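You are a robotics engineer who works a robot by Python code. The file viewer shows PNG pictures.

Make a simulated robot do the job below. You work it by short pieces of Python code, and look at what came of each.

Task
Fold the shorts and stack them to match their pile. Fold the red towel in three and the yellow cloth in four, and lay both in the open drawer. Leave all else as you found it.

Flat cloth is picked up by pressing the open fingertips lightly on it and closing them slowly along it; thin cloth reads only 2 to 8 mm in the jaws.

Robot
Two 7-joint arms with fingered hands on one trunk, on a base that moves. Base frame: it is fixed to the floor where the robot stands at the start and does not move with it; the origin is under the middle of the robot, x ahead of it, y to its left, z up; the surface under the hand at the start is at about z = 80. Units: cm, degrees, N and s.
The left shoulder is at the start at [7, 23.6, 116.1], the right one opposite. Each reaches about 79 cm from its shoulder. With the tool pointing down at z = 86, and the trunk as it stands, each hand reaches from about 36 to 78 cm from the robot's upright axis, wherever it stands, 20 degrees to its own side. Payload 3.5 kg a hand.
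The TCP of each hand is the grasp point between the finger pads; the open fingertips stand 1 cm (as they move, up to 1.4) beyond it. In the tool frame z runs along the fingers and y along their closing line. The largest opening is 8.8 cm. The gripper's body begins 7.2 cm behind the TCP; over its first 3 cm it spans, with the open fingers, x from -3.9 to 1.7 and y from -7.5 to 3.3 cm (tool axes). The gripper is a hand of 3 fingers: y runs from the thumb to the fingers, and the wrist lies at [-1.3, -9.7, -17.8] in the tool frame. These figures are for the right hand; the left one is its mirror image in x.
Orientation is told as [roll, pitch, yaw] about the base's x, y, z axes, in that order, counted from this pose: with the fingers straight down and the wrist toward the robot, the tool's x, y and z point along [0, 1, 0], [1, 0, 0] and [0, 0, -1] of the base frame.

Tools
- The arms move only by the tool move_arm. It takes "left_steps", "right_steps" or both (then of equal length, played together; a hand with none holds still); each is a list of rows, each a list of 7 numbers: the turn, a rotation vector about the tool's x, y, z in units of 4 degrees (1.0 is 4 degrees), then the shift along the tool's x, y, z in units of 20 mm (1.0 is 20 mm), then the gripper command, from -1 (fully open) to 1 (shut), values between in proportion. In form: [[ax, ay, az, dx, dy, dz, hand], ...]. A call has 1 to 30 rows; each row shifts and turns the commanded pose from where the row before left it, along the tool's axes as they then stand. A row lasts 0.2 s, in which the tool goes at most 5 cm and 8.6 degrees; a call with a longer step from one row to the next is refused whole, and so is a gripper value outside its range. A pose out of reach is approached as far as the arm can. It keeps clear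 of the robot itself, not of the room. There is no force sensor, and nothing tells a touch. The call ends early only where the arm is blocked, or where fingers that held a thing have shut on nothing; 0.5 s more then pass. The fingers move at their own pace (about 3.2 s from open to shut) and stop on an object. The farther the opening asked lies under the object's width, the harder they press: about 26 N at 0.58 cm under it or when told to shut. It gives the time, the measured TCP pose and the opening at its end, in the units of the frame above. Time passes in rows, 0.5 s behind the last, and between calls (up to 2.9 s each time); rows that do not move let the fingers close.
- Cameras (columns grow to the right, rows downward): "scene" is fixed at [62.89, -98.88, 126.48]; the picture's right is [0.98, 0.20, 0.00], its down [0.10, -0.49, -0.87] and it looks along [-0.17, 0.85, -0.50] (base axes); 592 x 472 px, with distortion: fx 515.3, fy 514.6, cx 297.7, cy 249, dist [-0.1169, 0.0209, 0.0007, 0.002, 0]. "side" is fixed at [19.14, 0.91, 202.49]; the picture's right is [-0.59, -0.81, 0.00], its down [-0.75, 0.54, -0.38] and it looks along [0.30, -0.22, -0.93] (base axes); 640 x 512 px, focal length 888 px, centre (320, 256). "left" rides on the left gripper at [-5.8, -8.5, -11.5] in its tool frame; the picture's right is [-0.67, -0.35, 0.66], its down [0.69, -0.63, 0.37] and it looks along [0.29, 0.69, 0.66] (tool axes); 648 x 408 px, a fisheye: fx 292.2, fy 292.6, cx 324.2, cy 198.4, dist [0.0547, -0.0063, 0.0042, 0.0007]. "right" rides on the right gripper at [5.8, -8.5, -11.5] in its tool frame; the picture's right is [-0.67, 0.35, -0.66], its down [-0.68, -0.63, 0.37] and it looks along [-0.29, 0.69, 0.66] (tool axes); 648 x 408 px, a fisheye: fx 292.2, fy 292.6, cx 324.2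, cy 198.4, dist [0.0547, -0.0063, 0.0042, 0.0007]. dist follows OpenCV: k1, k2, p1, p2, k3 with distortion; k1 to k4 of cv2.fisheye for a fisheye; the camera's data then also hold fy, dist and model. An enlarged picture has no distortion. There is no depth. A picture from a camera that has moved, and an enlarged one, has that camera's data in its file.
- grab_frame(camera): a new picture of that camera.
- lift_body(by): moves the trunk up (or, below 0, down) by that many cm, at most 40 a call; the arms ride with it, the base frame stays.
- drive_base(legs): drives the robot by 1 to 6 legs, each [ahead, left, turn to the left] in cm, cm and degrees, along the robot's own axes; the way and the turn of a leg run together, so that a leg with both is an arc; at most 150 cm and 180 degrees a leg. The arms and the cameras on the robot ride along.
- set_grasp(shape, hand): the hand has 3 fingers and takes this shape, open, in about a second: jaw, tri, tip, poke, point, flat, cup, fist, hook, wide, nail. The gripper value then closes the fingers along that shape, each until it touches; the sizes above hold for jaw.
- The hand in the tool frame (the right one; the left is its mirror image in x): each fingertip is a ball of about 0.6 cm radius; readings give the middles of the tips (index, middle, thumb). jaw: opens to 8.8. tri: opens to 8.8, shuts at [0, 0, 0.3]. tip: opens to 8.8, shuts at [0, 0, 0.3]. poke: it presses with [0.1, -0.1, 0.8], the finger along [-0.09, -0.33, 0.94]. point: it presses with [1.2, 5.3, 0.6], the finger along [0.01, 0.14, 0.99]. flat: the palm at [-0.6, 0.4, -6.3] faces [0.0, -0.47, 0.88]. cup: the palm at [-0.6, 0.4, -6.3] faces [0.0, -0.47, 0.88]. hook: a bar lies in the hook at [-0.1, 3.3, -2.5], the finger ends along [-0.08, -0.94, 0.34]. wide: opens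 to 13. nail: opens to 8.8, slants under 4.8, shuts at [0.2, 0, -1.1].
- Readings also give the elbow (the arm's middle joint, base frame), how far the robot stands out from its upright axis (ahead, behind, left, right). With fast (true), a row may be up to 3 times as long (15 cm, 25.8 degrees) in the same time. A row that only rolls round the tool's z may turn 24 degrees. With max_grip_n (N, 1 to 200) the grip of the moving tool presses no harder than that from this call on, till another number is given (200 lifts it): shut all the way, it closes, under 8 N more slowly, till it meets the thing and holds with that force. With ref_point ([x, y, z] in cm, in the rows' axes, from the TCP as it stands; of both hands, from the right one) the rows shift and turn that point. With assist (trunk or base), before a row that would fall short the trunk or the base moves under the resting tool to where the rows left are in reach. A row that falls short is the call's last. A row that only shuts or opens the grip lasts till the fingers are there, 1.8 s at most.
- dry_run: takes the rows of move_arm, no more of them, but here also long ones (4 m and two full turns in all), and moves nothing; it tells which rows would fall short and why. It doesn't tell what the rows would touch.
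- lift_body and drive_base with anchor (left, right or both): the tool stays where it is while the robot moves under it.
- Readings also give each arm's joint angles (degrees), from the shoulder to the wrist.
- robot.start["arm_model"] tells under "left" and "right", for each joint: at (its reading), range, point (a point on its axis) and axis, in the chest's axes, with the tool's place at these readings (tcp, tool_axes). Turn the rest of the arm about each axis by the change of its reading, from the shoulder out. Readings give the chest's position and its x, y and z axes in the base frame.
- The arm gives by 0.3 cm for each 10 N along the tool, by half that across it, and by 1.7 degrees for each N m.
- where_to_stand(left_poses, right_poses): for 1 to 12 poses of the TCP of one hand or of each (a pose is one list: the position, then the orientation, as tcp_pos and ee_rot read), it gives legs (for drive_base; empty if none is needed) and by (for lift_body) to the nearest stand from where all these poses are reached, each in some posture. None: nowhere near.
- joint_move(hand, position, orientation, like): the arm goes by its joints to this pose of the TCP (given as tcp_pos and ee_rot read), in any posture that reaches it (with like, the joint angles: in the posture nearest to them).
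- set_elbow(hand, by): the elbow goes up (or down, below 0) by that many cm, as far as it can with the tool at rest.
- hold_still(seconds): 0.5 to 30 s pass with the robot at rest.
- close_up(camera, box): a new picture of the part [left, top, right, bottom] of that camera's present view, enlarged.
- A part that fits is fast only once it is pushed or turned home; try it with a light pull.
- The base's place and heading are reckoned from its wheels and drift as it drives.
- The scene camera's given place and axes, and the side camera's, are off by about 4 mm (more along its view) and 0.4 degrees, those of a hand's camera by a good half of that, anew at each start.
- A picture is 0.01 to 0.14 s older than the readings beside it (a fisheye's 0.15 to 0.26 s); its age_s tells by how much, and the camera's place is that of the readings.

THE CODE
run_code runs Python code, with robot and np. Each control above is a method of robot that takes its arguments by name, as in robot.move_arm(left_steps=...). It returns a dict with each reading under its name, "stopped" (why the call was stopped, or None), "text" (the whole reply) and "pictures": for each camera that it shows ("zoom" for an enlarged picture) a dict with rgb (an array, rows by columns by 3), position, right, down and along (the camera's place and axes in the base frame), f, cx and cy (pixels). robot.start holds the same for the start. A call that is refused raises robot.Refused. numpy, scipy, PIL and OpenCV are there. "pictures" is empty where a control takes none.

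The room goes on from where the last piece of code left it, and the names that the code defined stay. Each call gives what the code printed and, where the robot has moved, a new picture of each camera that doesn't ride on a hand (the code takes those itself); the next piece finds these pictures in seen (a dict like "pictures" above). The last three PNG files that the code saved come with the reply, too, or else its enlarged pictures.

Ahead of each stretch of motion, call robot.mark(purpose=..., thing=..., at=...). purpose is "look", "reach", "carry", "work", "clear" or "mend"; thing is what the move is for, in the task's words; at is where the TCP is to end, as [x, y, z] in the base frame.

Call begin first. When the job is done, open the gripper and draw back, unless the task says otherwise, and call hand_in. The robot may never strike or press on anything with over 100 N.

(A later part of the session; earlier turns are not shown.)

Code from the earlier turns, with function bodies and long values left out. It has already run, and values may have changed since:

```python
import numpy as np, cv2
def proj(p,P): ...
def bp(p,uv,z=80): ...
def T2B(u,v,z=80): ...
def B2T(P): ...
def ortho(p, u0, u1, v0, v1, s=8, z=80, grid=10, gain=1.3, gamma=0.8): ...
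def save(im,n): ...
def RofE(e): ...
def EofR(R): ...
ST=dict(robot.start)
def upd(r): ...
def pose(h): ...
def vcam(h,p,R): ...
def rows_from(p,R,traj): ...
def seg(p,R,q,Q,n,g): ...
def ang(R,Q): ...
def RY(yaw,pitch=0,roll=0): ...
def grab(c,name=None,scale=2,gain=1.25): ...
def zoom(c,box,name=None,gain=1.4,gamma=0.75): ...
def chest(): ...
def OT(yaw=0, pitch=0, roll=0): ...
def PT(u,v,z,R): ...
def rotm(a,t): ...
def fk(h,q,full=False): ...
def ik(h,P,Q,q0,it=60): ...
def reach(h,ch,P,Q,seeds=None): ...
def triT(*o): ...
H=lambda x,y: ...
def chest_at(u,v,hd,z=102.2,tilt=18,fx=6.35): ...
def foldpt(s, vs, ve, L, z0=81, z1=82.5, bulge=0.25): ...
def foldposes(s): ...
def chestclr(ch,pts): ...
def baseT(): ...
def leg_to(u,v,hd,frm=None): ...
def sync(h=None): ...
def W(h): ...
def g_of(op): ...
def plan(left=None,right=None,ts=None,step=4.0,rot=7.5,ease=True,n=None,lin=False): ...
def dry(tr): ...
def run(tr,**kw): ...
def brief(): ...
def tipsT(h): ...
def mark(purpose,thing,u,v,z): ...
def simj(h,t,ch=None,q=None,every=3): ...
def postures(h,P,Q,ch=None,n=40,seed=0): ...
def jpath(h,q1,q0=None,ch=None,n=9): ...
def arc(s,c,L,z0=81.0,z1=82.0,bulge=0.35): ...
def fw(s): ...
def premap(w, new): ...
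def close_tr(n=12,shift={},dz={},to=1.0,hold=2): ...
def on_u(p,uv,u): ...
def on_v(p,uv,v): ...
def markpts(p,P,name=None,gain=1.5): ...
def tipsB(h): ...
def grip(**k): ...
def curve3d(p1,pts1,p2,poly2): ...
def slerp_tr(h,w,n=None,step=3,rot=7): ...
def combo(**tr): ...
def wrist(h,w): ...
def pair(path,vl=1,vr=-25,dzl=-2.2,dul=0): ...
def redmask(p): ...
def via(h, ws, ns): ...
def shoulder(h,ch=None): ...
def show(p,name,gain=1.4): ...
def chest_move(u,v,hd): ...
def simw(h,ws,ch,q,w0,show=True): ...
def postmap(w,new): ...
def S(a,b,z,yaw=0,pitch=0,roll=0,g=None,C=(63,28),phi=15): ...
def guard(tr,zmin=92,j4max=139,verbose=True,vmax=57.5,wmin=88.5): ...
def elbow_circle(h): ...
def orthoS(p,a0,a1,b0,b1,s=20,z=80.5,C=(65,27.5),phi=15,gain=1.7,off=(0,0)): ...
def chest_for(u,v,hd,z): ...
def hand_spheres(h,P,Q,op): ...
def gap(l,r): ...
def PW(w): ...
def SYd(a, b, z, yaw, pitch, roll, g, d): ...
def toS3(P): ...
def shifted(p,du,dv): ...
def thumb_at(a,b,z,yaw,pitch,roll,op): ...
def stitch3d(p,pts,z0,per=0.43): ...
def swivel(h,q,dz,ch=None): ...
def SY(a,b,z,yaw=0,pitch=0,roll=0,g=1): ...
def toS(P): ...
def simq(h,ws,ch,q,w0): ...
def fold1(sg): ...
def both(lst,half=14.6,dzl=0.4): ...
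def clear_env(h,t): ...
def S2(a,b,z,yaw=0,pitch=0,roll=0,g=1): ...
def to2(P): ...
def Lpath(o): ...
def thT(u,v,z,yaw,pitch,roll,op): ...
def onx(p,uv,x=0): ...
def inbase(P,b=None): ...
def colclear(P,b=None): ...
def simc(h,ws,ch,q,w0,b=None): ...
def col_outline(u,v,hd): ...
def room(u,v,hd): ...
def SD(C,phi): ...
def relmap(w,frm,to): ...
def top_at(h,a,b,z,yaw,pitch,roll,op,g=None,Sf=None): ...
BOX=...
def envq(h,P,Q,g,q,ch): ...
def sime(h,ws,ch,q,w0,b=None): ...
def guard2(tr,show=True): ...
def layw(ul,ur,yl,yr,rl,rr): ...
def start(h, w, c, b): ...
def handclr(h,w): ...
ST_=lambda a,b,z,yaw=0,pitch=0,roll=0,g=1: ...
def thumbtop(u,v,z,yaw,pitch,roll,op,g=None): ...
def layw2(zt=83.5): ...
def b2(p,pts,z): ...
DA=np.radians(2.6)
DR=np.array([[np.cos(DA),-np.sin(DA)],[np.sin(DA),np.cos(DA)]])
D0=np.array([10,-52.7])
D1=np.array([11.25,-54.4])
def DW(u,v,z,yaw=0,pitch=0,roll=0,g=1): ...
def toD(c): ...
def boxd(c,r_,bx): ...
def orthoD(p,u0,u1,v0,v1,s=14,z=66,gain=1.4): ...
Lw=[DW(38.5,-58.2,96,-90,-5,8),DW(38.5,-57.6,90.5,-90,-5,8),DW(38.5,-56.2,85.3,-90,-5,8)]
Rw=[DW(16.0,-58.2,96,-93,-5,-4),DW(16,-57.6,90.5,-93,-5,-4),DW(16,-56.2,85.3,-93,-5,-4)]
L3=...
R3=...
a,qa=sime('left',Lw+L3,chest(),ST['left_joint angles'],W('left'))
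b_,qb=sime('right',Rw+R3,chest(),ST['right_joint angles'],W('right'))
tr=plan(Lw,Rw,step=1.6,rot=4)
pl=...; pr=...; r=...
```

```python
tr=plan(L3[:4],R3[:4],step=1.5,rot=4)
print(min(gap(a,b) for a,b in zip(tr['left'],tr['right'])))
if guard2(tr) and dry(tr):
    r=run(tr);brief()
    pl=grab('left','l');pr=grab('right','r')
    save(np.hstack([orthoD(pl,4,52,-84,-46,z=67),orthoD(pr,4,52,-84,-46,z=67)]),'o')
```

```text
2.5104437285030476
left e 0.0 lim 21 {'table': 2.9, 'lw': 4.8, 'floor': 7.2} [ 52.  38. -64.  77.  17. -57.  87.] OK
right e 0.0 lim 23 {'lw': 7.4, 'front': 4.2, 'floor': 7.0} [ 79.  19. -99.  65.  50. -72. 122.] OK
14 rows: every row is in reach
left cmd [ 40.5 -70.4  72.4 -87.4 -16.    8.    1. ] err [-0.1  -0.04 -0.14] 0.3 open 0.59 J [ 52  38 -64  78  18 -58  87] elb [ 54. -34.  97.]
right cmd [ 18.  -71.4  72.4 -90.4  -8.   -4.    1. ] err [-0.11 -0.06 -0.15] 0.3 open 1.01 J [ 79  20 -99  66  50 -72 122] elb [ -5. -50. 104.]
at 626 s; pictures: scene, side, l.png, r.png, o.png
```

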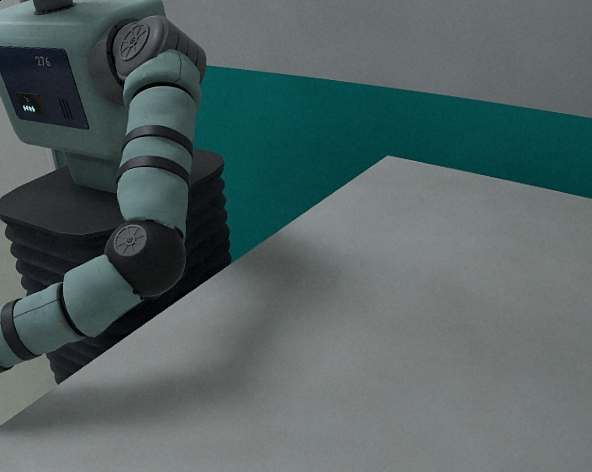

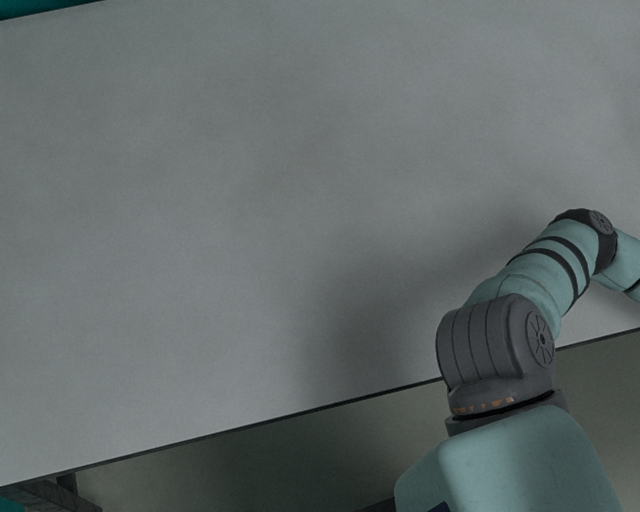

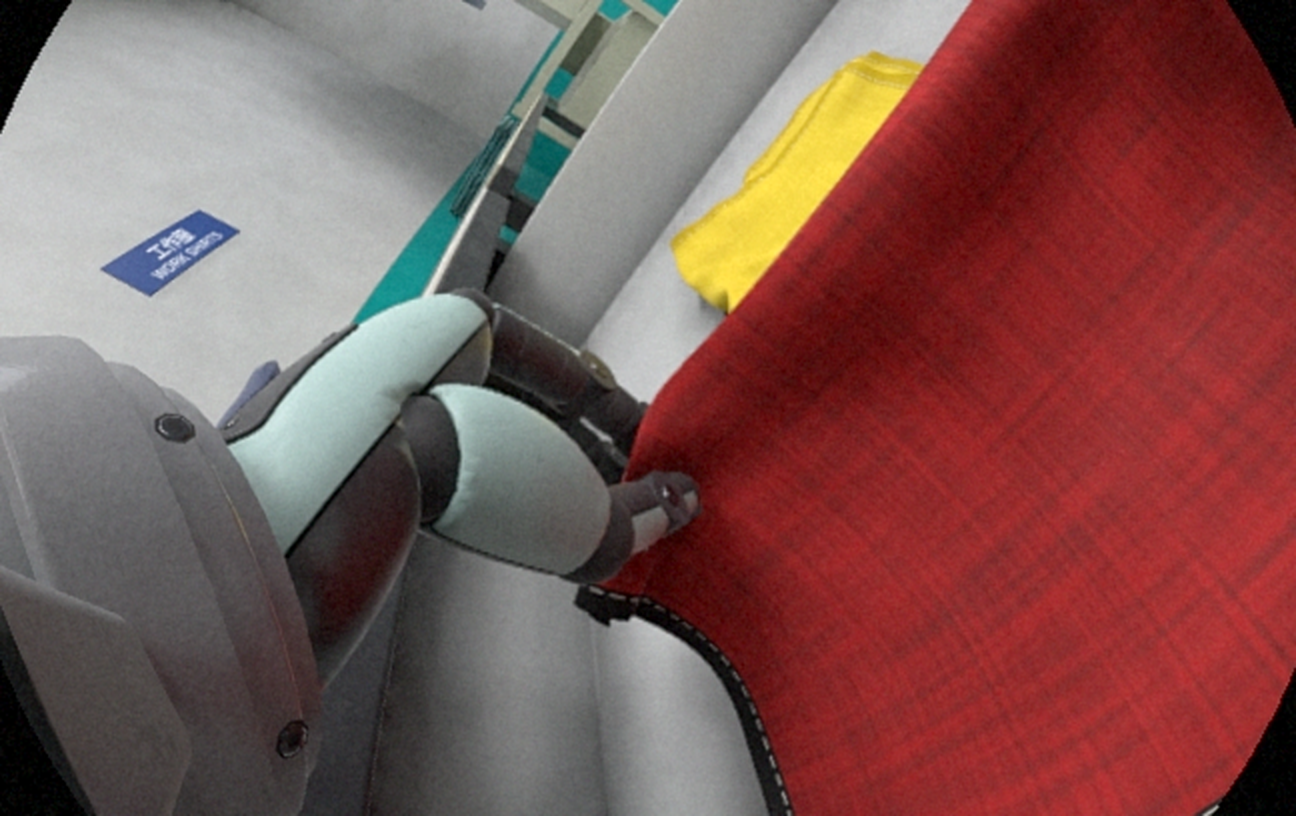

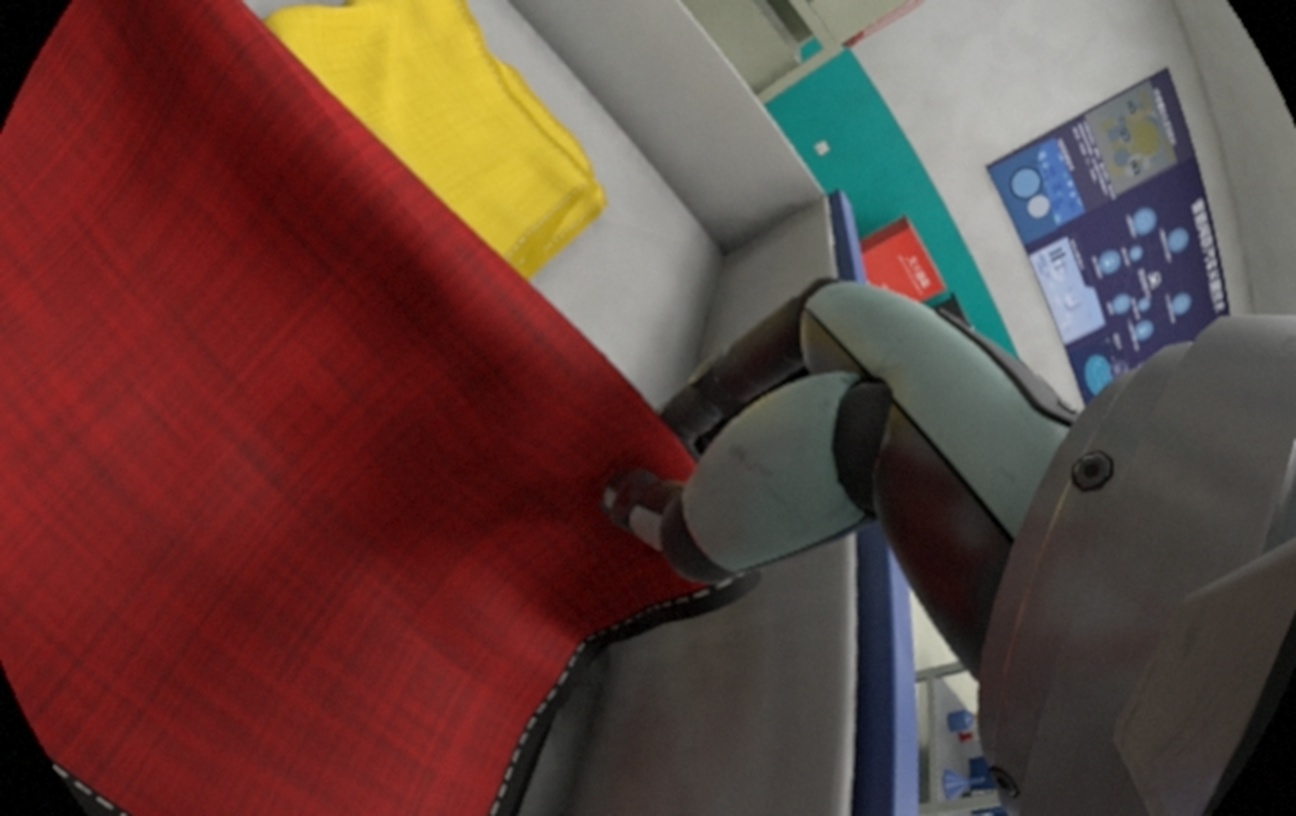

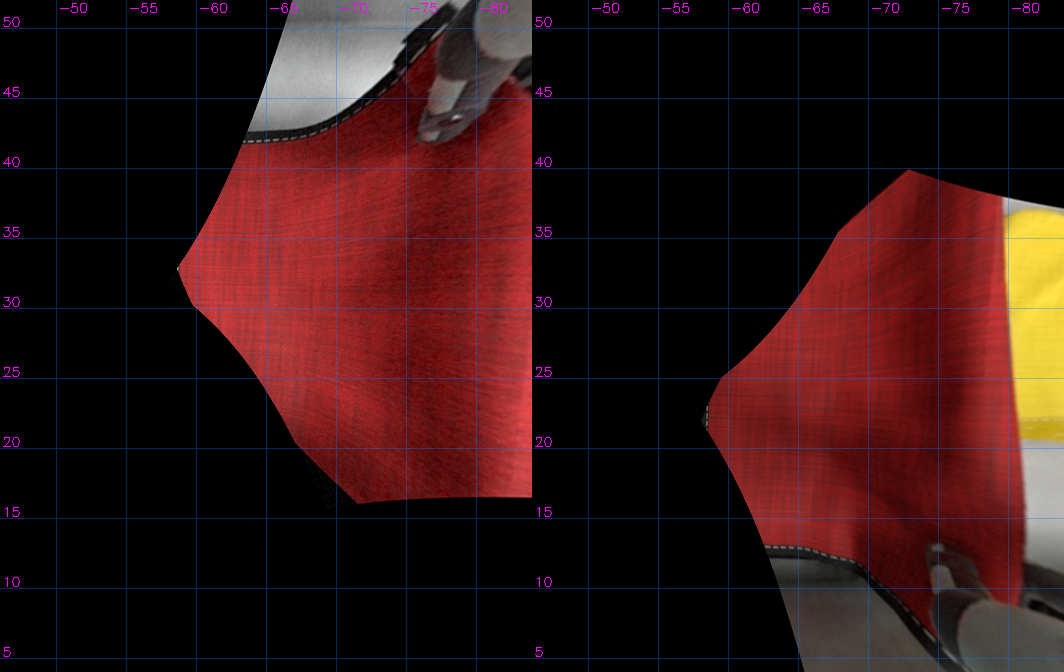

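```python
print(L3[4], R3[4])
print(W('left'), W('right'))
```

```text
(np.float64(40.64152989805922), np.float64(-73.38625740506777), 68.8, -87.4, -19, 8, 1) (np.float64(18.16469207776814), np.float64(-74.40692463797598), 68.8, -90.4, -10, -4, 1)
[ 40.51 -70.39  72.4  -87.4  -16.     8.     1.  ] [ 18.03 -71.41  72.4  -90.4   -8.    -4.     1.  ]
at 626 s; pictures: none, as the robot has not moved
```

```python
pl=grab('left','a');pr=grab('right','b')
print(tipsT('left') if tipsT.__code__.co_argcount else tipsT())
```

```text
[[ 40.01 -71.6   72.23]
 [ 41.43 -71.16  72.21]
 [ 40.18 -70.34  72.17]]
at 626 s; pictures: a.png, b.png
```

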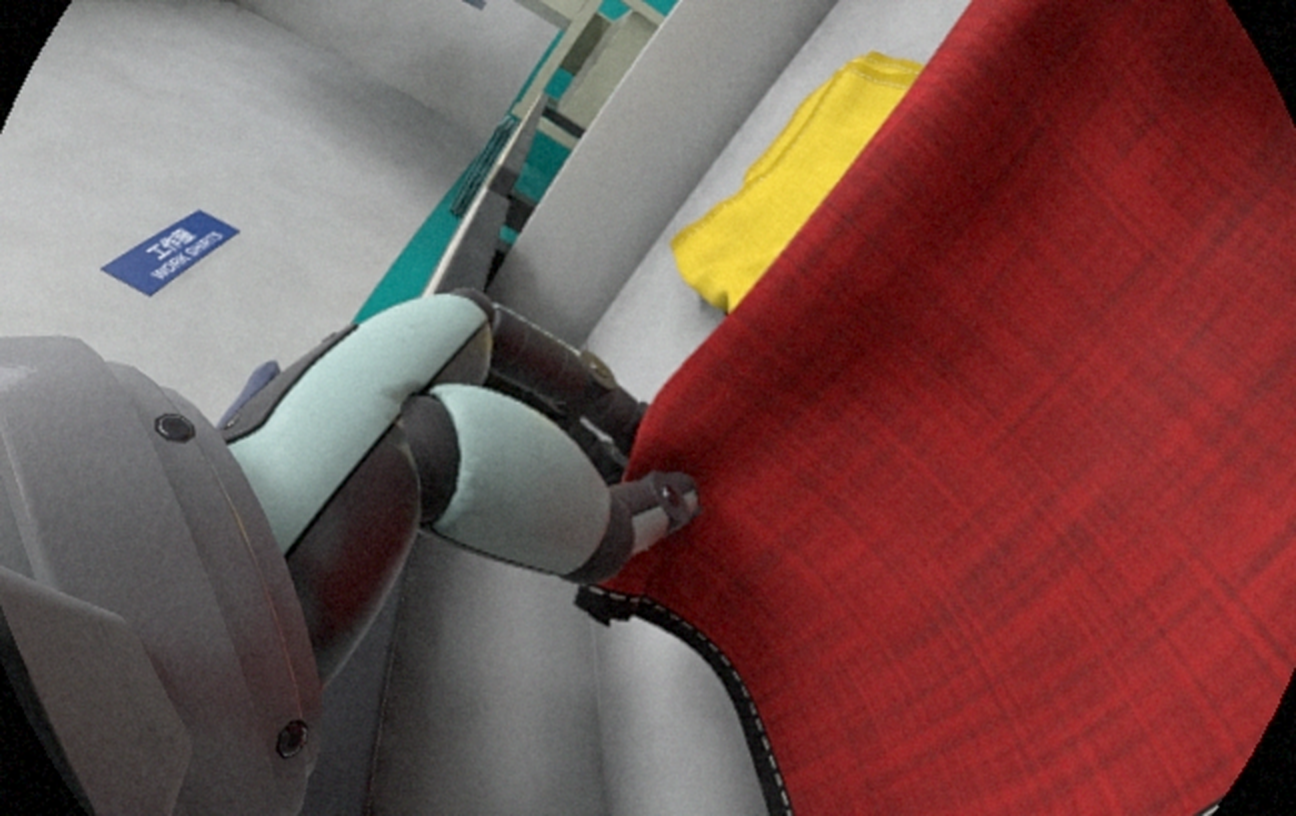

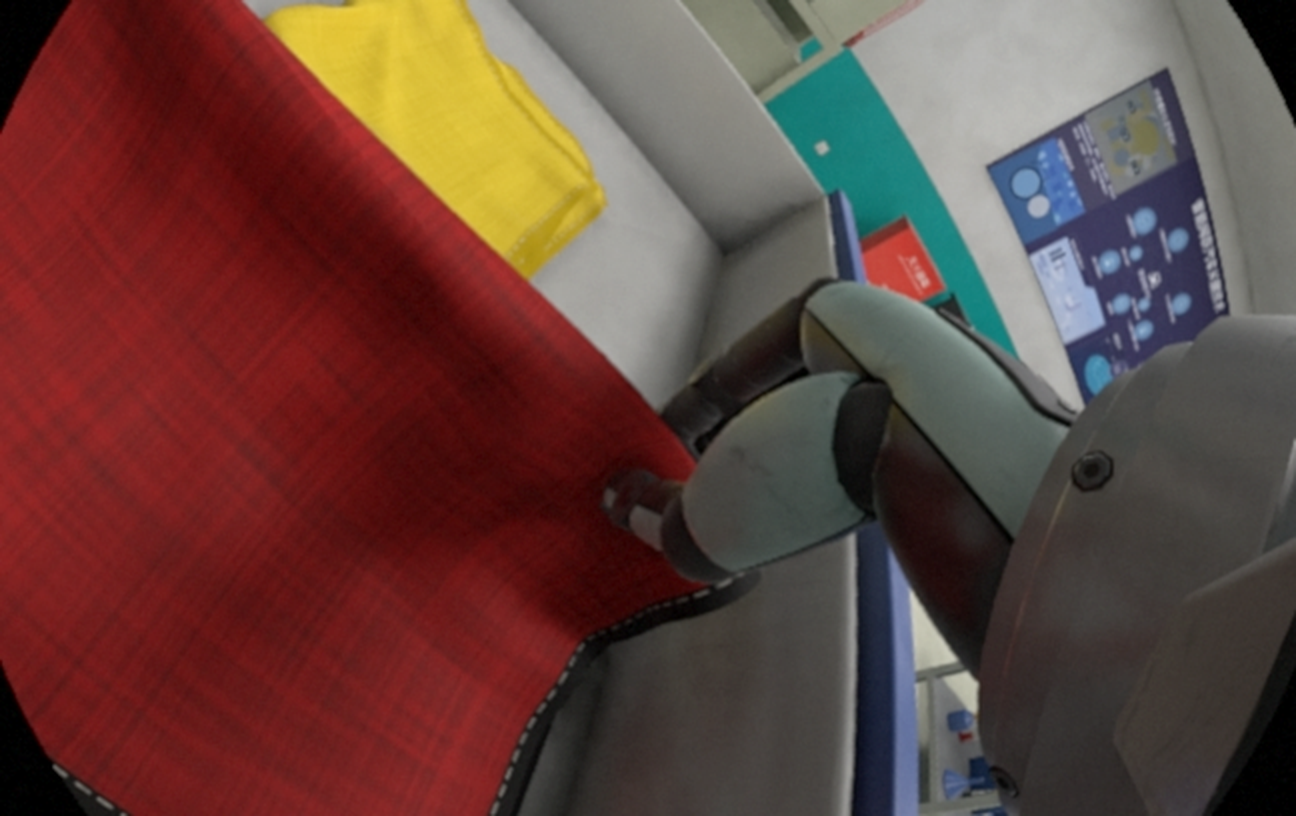

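```python
l=DW(38.5,-73.2,68.7,-90,-19,8); r=DW(16,-73.2,68.7,-93,-10,-4)
tr=plan([l],[r],step=1.3,rot=4)
if guard2(tr) and dry(tr):
    mark('carry','red towel',*r[:3])
    run(tr); brief()
    pl=grab('left','a');pr=grab('right','b')
```

```text
left e 0.0 lim 52 {'table': 1.7, 'lw': 3.0, 'floor': 3.6} [ 53.  29. -65.  59.   5. -45.  90.] OK
right e 0.0 lim 33 {'lw': 6.2, 'front': 2.6, 'floor': 3.4} [  76.   10. -101.   44.   45.  -58.  115.] OK
5 rows: every row is in reach
left cmd [ 40.7 -73.6  68.7 -87.4 -19.    8.    1. ] err [-0.11 -0.04 -0.2 ] 0.4 open 0.59 J [ 54  30 -66  60   6 -45  90] elb [ 50. -36.  96.]
right cmd [ 18.2 -74.6  68.7 -90.4 -10.   -4.    1. ] err [-0.1  -0.12 -0.18] 0.4 open 1.01 J [  76   11 -100   45   45  -59  114] elb [ -1. -48. 101.]
at 627 s; pictures: scene, side, a.png, b.png
```

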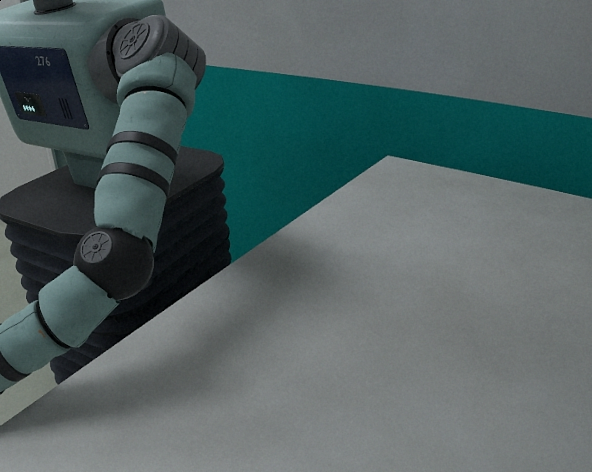

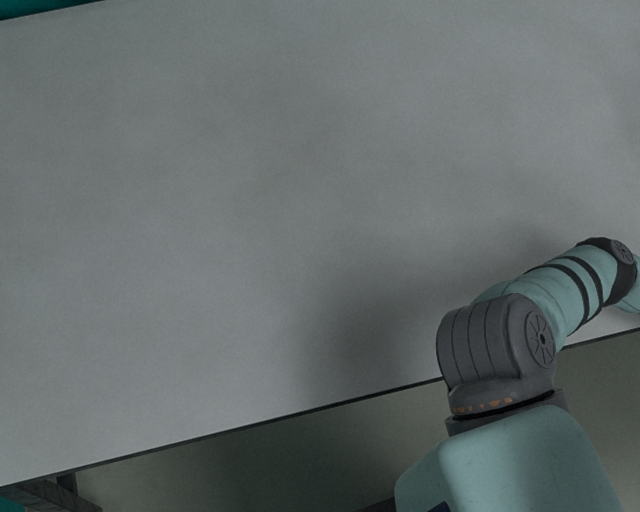

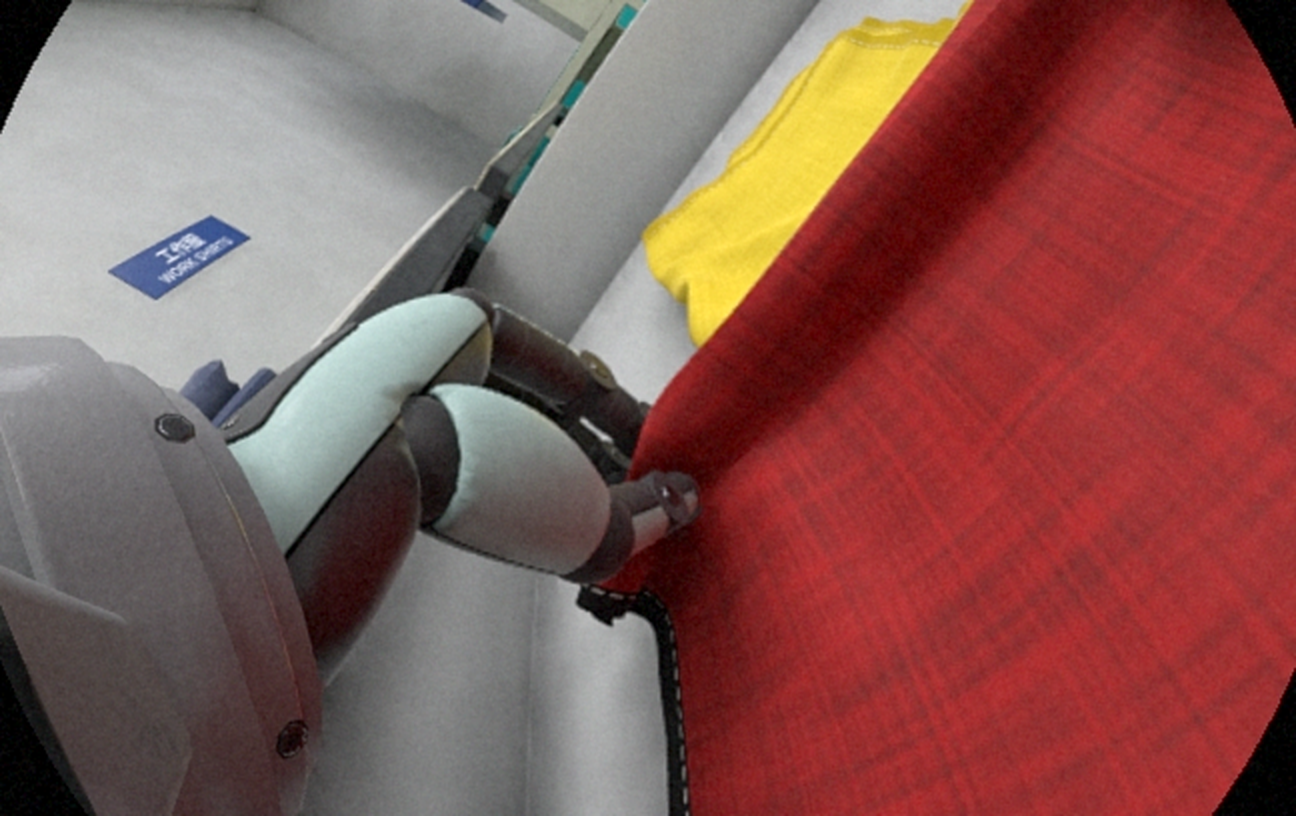

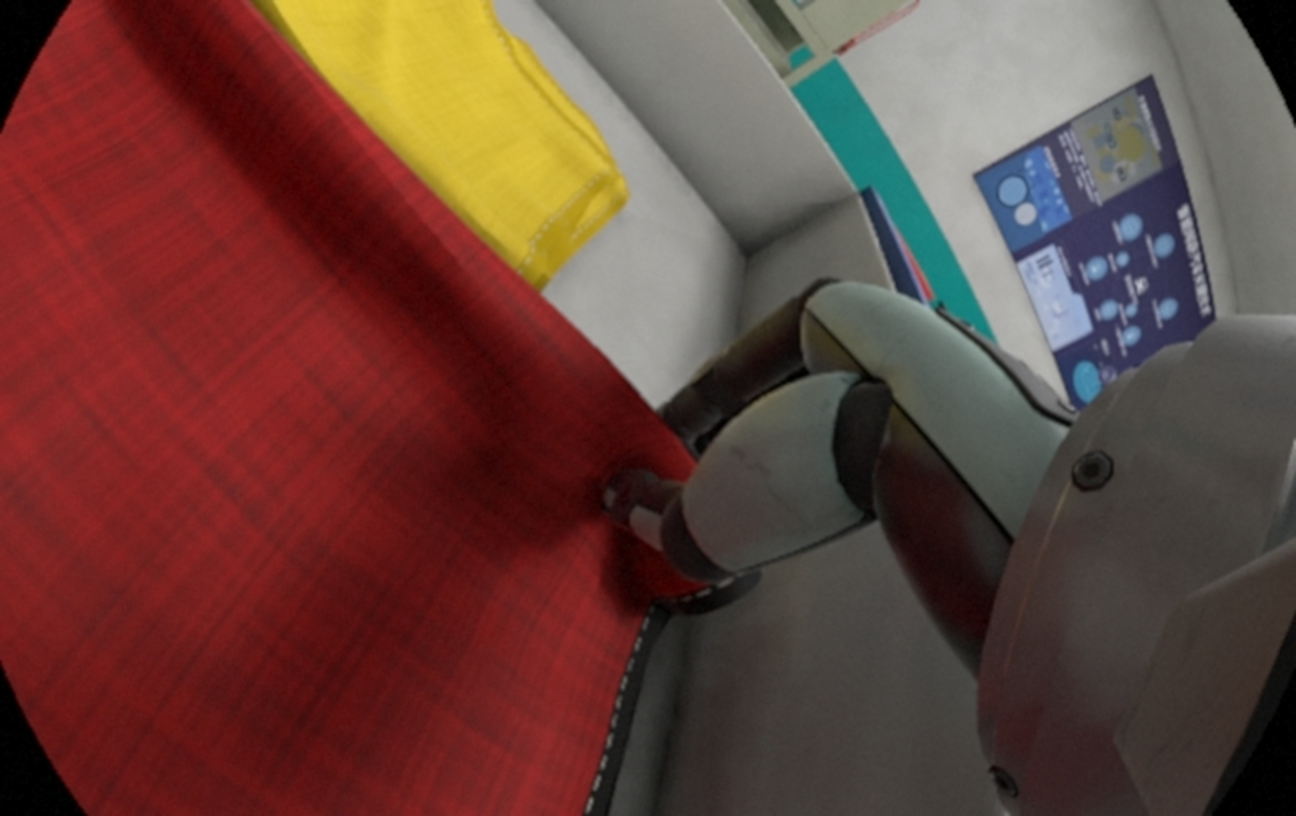

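```python
g1=g_of(3.6)
Lw=[DW(38.5,-74.0,68.5,-90,-19,8,g_of(1.2)),DW(38.5,-74.6,68.7,-90,-19,8,g_of(2.6)),DW(38.5,-74.8,68.9,-90,-19,8,g1)]
Rw=[DW(16,-74.0,68.5,-93,-10,-4,g_of(1.4)),DW(16,-74.6,68.7,-93,-10,-4,g_of(2.6)),DW(16,-74.8,68.9,-93,-10,-4,g1)]
tr=plan(Lw,Rw,n=6,ease=False)
print([round(x[2],2) for x in tr['left']])
if guard2(tr) and dry(tr):
    mark('clear','red towel',*Rw[-1][:3])
    run(tr); brief()
    pl=grab('left','a');pr=grab('right','b')
```

```text
[0.93, 0.83, 0.71, 0.58, 0.41, 0.18]
left e 0.0 lim 50 {'table': 1.7, 'lw': 3.1, 'floor': 3.2} [ 56.  27. -67.  53.   6. -41.  89.] OK
right e 0.0 lim 30 {'lw': 6.3, 'front': 2.5, 'floor': 3.3} [  75.    7. -100.   36.   46.  -54.  109.] OK
6 rows: every row is in reach
left cmd [ 40.7 -75.2  68.9 -87.4 -19.    8.    0.2] err [-0.09 -0.11 -0.15] 0.4 open 3.55 J [ 56  27 -66  54   7 -42  88] elb [ 49. -37.  96.]
right cmd [ 18.2 -76.2  68.9 -90.4 -10.   -4.    0.2] err [-0.07 -0.02 -0.09] 0.2 open 3.47 J [ 76   8 -99  38  46 -55 109] elb [  0. -47. 101.]
at 629 s; pictures: scene, side, a.png, b.png
```

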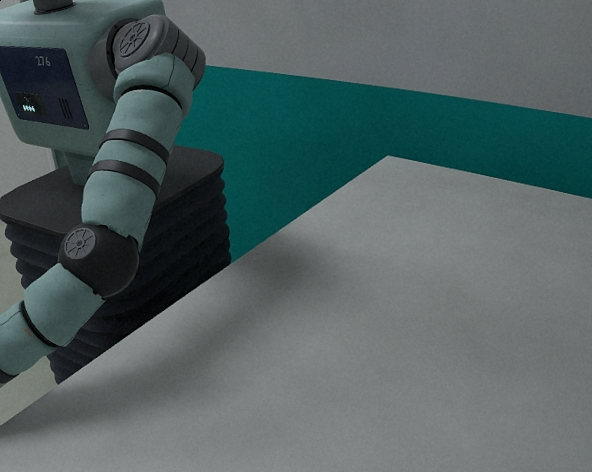

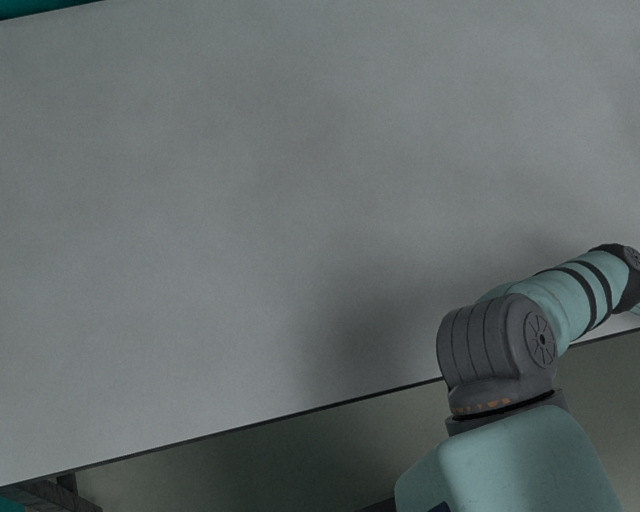

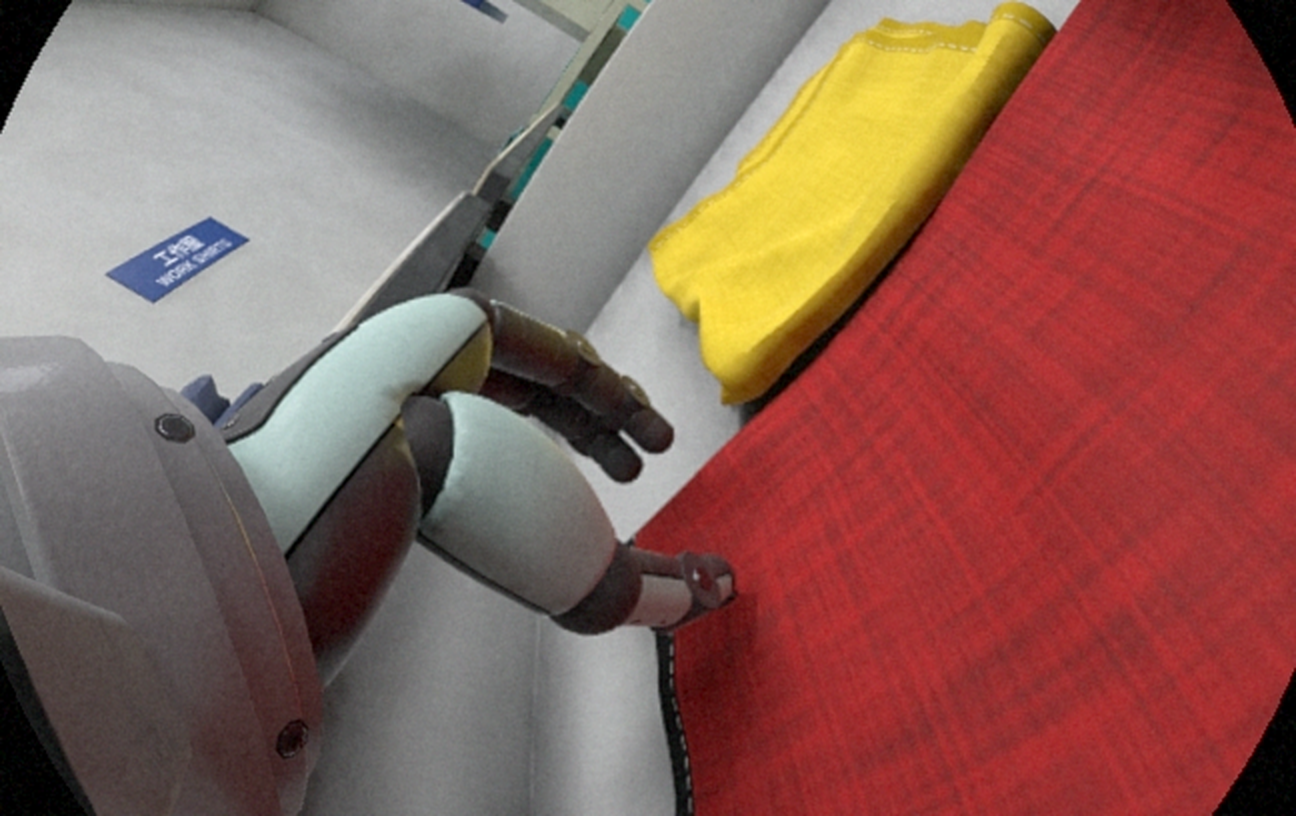

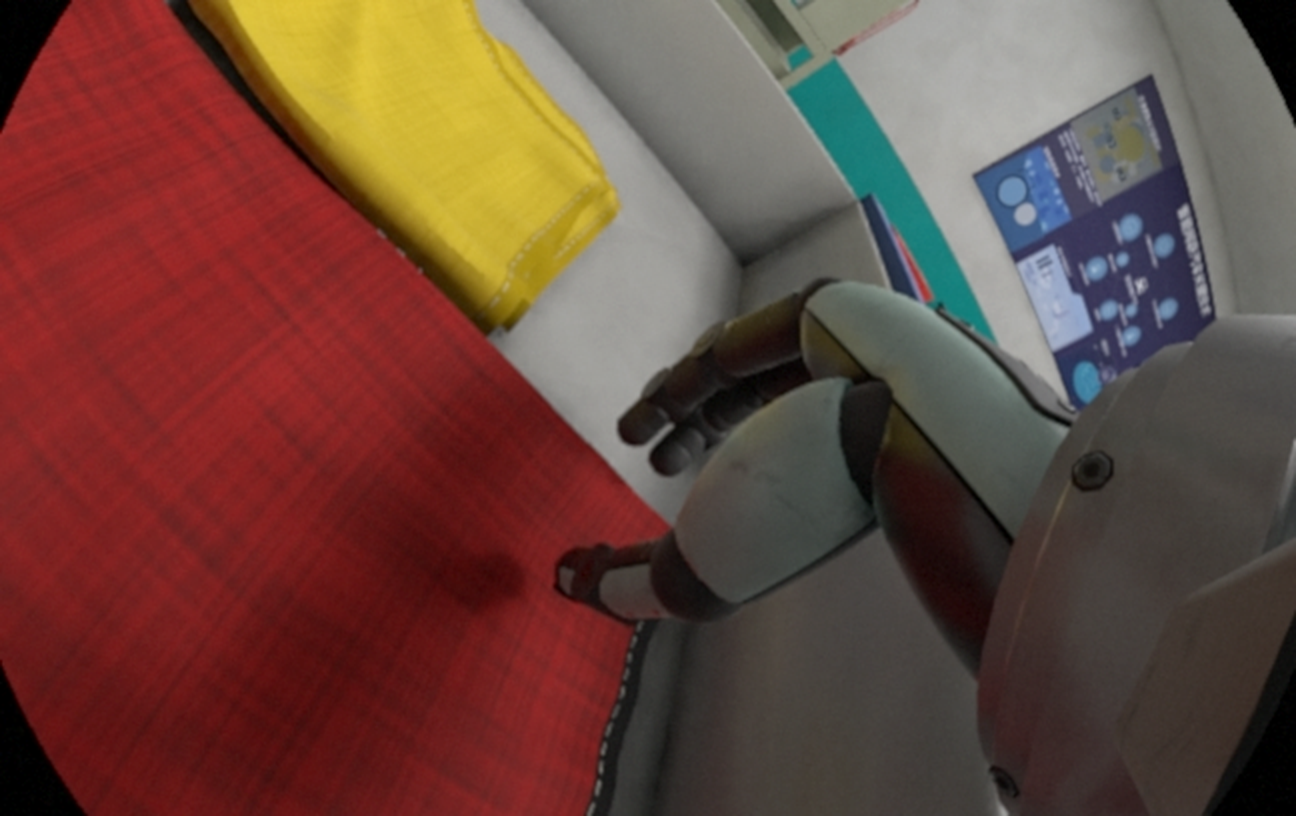

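```python
z1=zoom('left',[350,70,510,230],'a');z2=zoom('right',[70,0,270,190],'b')
```

```text
at 629 s; pictures: a.png, b.png
```

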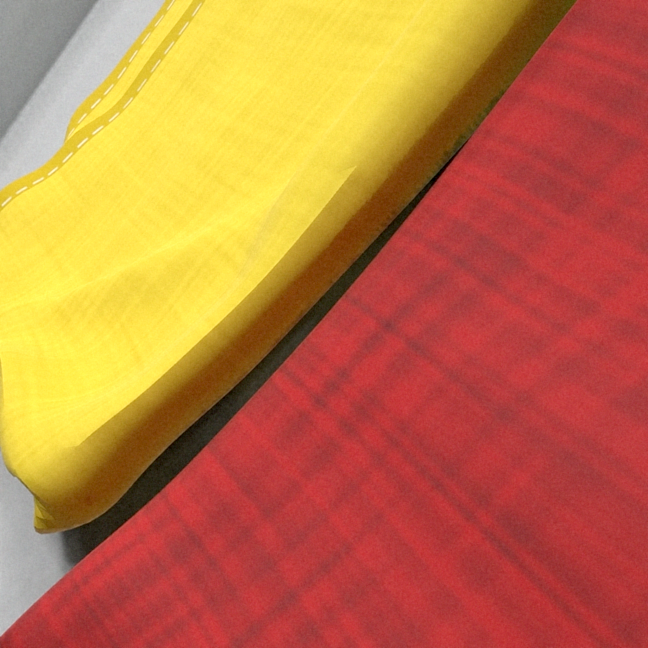

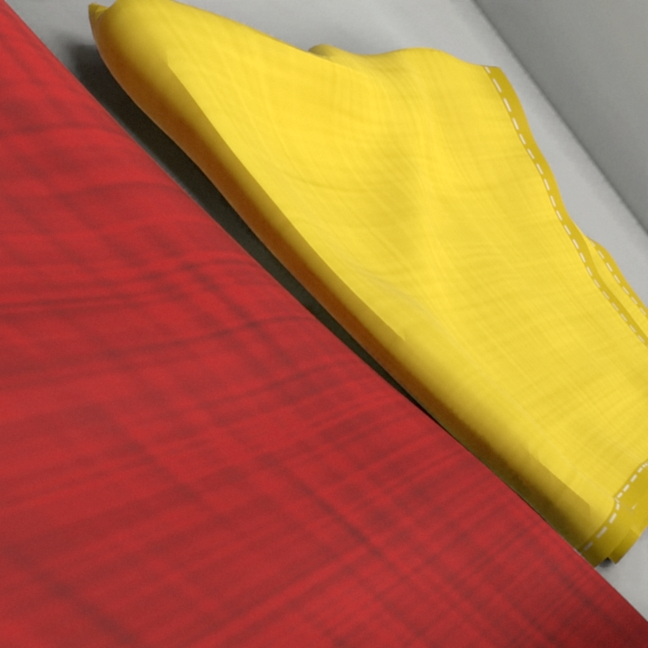

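```python
Lw=[DW(38.2,-74.0,74,-90,-19,8,g_of(4.8)),DW(38,-71,84,-90,-15,5,g_of(7)),DW(40,-66,97,-90,-10,0,-1)]
Rw=[DW(16.3,-74.0,74,-93,-10,-4,g_of(4.8)),DW(15.5,-71,84,-92,-10,-2,g_of(7)),DW(11,-66,97,-90,-10,0,-1)]
tr=plan(Lw,Rw,step=3.2)
print(guard2(tr), dry(tr))
for a,b in zip(tr['left'],tr['right']):
    try: print(round(gap(a,b),1),end=' ')
    except Exception as e: print(e);break
```

```text
left e 0.0 lim 34 {'table': 2.4, 'lw': 5.2, 'floor': 4.6} [ 66.  63. -51. 110.  68. -82.  82.] OK
right e 0.0 lim 33 {'front': 3.6, 'floor': 5.2} [ 98.  51. -87. 111.  73. -91. 124.] OK
11 rows: every row is in reach
True True
2.8 2.5 2.5 2.8 3.4 4.1 5.2 6.8 8.7 10.8 12.0
at 629 s; pictures: scene, side
```

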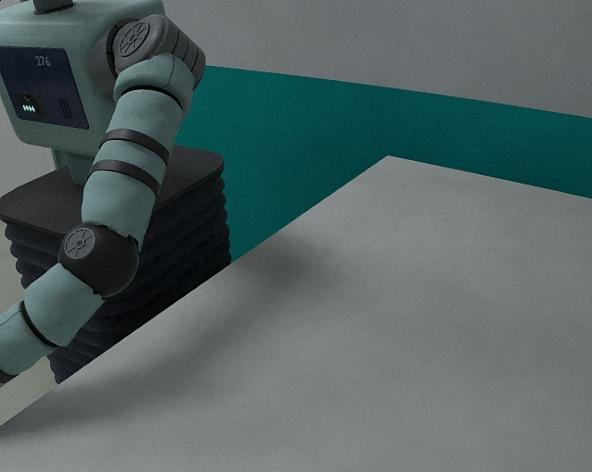

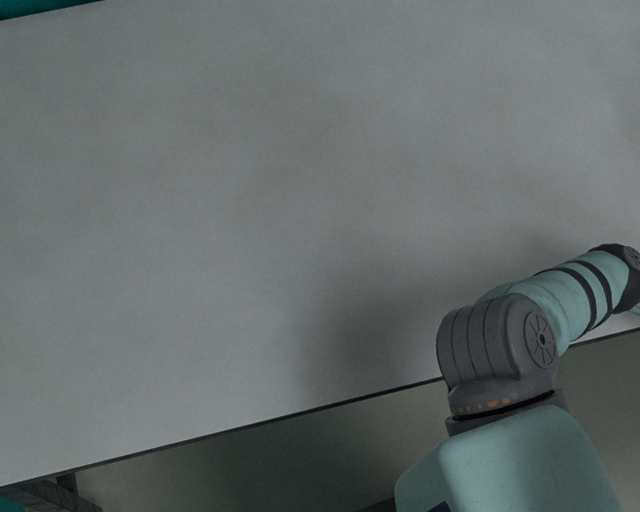

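```python
def campose(h,w):
    P,Q=T2B(*w[:3]),OT(*w[3:6]);p=dict(pl if h=='left' else pr);P0,Q0=pose(h)
    M=Q@Q0.T
    p['position']=P+M@(np.array(p['position'])-P0)
    for k in('right','down','along'): p[k]=M@np.array(p[k])
    return p
pts=np.array([T2B(*DW(u,v,66.5)[:3]) for u,v in[(12,-56),(43,-56),(12,-77),(43,-77),(20,-96),(37,-96)]])
for pit,v,z in[(-10,-66,97),(0,-62,95),(5,-60,95),(10,-60,95)]:
    for h,u in(('left',40),('right',11)):
        w=DW(u,v,z,-90,pit,0,-1)
        print(pit,v,h,proj(campose(h,w),pts).round().astype(int).tolist())
    Lw[-1]=DW(40,v,z,-90,pit,0,-1);Rw[-1]=DW(11,v,z,-90,pit,0,-1)
    guard2(plan(Lw,Rw,step=3.2))
```

```text
-10 -66 left [[713, 230], [518, 413], [587, 143], [441, 285], [477, 128], [414, 190]]
-10 -66 right [[100, 394], [-83, 205], [186, 269], [46, 124], [211, 168], [150, 106]]
left e 0.0 lim 34 {'table': 2.4, 'lw': 5.2, 'floor': 4.6} [ 66.  63. -51. 110.  68. -82.  82.] OK
right e 0.0 lim 33 {'front': 3.6, 'floor': 5.2} [ 98.  51. -87. 111.  73. -91. 124.] OK
0 -62 left [[656, 181], [479, 351], [538, 99], [400, 236], [432, 86], [372, 147]]
0 -62 right [[142, 333], [-25, 158], [229, 219], [95, 81], [255, 125], [196, 64]]
left e 0.0 lim 32 {'table': 2.4, 'lw': 5.2, 'floor': 4.7} [ 67.  64. -52. 112.  79. -88.  83.] OK
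right e 0.0 lim 31 {'front': 3.6, 'floor': 5.2} [ 98.  52. -86. 113.  83. -92. 123.] OK
5 -60 left [[629, 160], [461, 323], [515, 80], [382, 214], [412, 68], [353, 128]]
5 -60 right [[162, 305], [3, 139], [248, 197], [118, 64], [274, 106], [216, 47]]
left e 0.0 lim 30 {'table': 2.3, 'lw': 5.2, 'floor': 4.6} [ 68.  66. -53. 114.  86. -92.  84.] OK
right e 0.0 lim 30 {'front': 3.6, 'floor': 5.2} [ 99.  52. -86. 114.  89. -92. 122.] OK
10 -60 left [[614, 149], [451, 308], [502, 68], [370, 201], [397, 53], [339, 115]]
10 -60 right [[173, 290], [18, 129], [261, 184], [131, 51], [289, 92], [231, 32]]
left e 0.0 lim 35 {'table': 2.3, 'lw': 5.2, 'floor': 4.6} [ 70.  64. -54. 109.  93. -95.  83.] OK
right e 0.0 lim 33 {'front': 3.6, 'floor': 5.2} [ 99.  52. -85. 111.  95. -91. 117.] OK
at 629 s; pictures: none, as the robot has not moved
```

```python
Lw[-1]=DW(40,-60,95,-90,5,0,-1);Rw[-1]=DW(11,-60,95,-90,5,0,-1)
tr=plan(Lw,Rw,step=3.2)
if guard2(tr) and dry(tr):
    mark('clear','red towel',*Rw[-1][:3])
    run(tr); brief()
    pl=grab('left','a');pr=grab('right','b')
    save(np.hstack([orthoD(p,5,55,-108,-48,s=11,z=66.8) for p in(pl,pr)]),'c')
```

```text
left e 0.0 lim 30 {'table': 2.3, 'lw': 5.2, 'floor': 4.6} [ 68.  66. -53. 114.  86. -92.  84.] OK
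right e 0.0 lim 30 {'front': 3.6, 'floor': 5.2} [ 99.  52. -86. 114.  89. -92. 122.] OK
12 rows: every row is in reach
left cmd [ 41.6 -60.3  95.  -87.4   5.    0.   -1. ] err [-0.03 -0.12 -0.11] 0.1 open 8.35 J [ 70  67 -55 114  86 -91  85] elb [ 63. -32. 112.]
right cmd [ 12.6 -61.6  95.  -87.4   5.    0.   -1. ] err [-0.08 -0.05 -0.12] 0.2 open 8.7 J [100  52 -88 115  90 -92 123] elb [-17. -51. 120.]
at 633 s; pictures: scene, side, a.png, b.png, c.png
```

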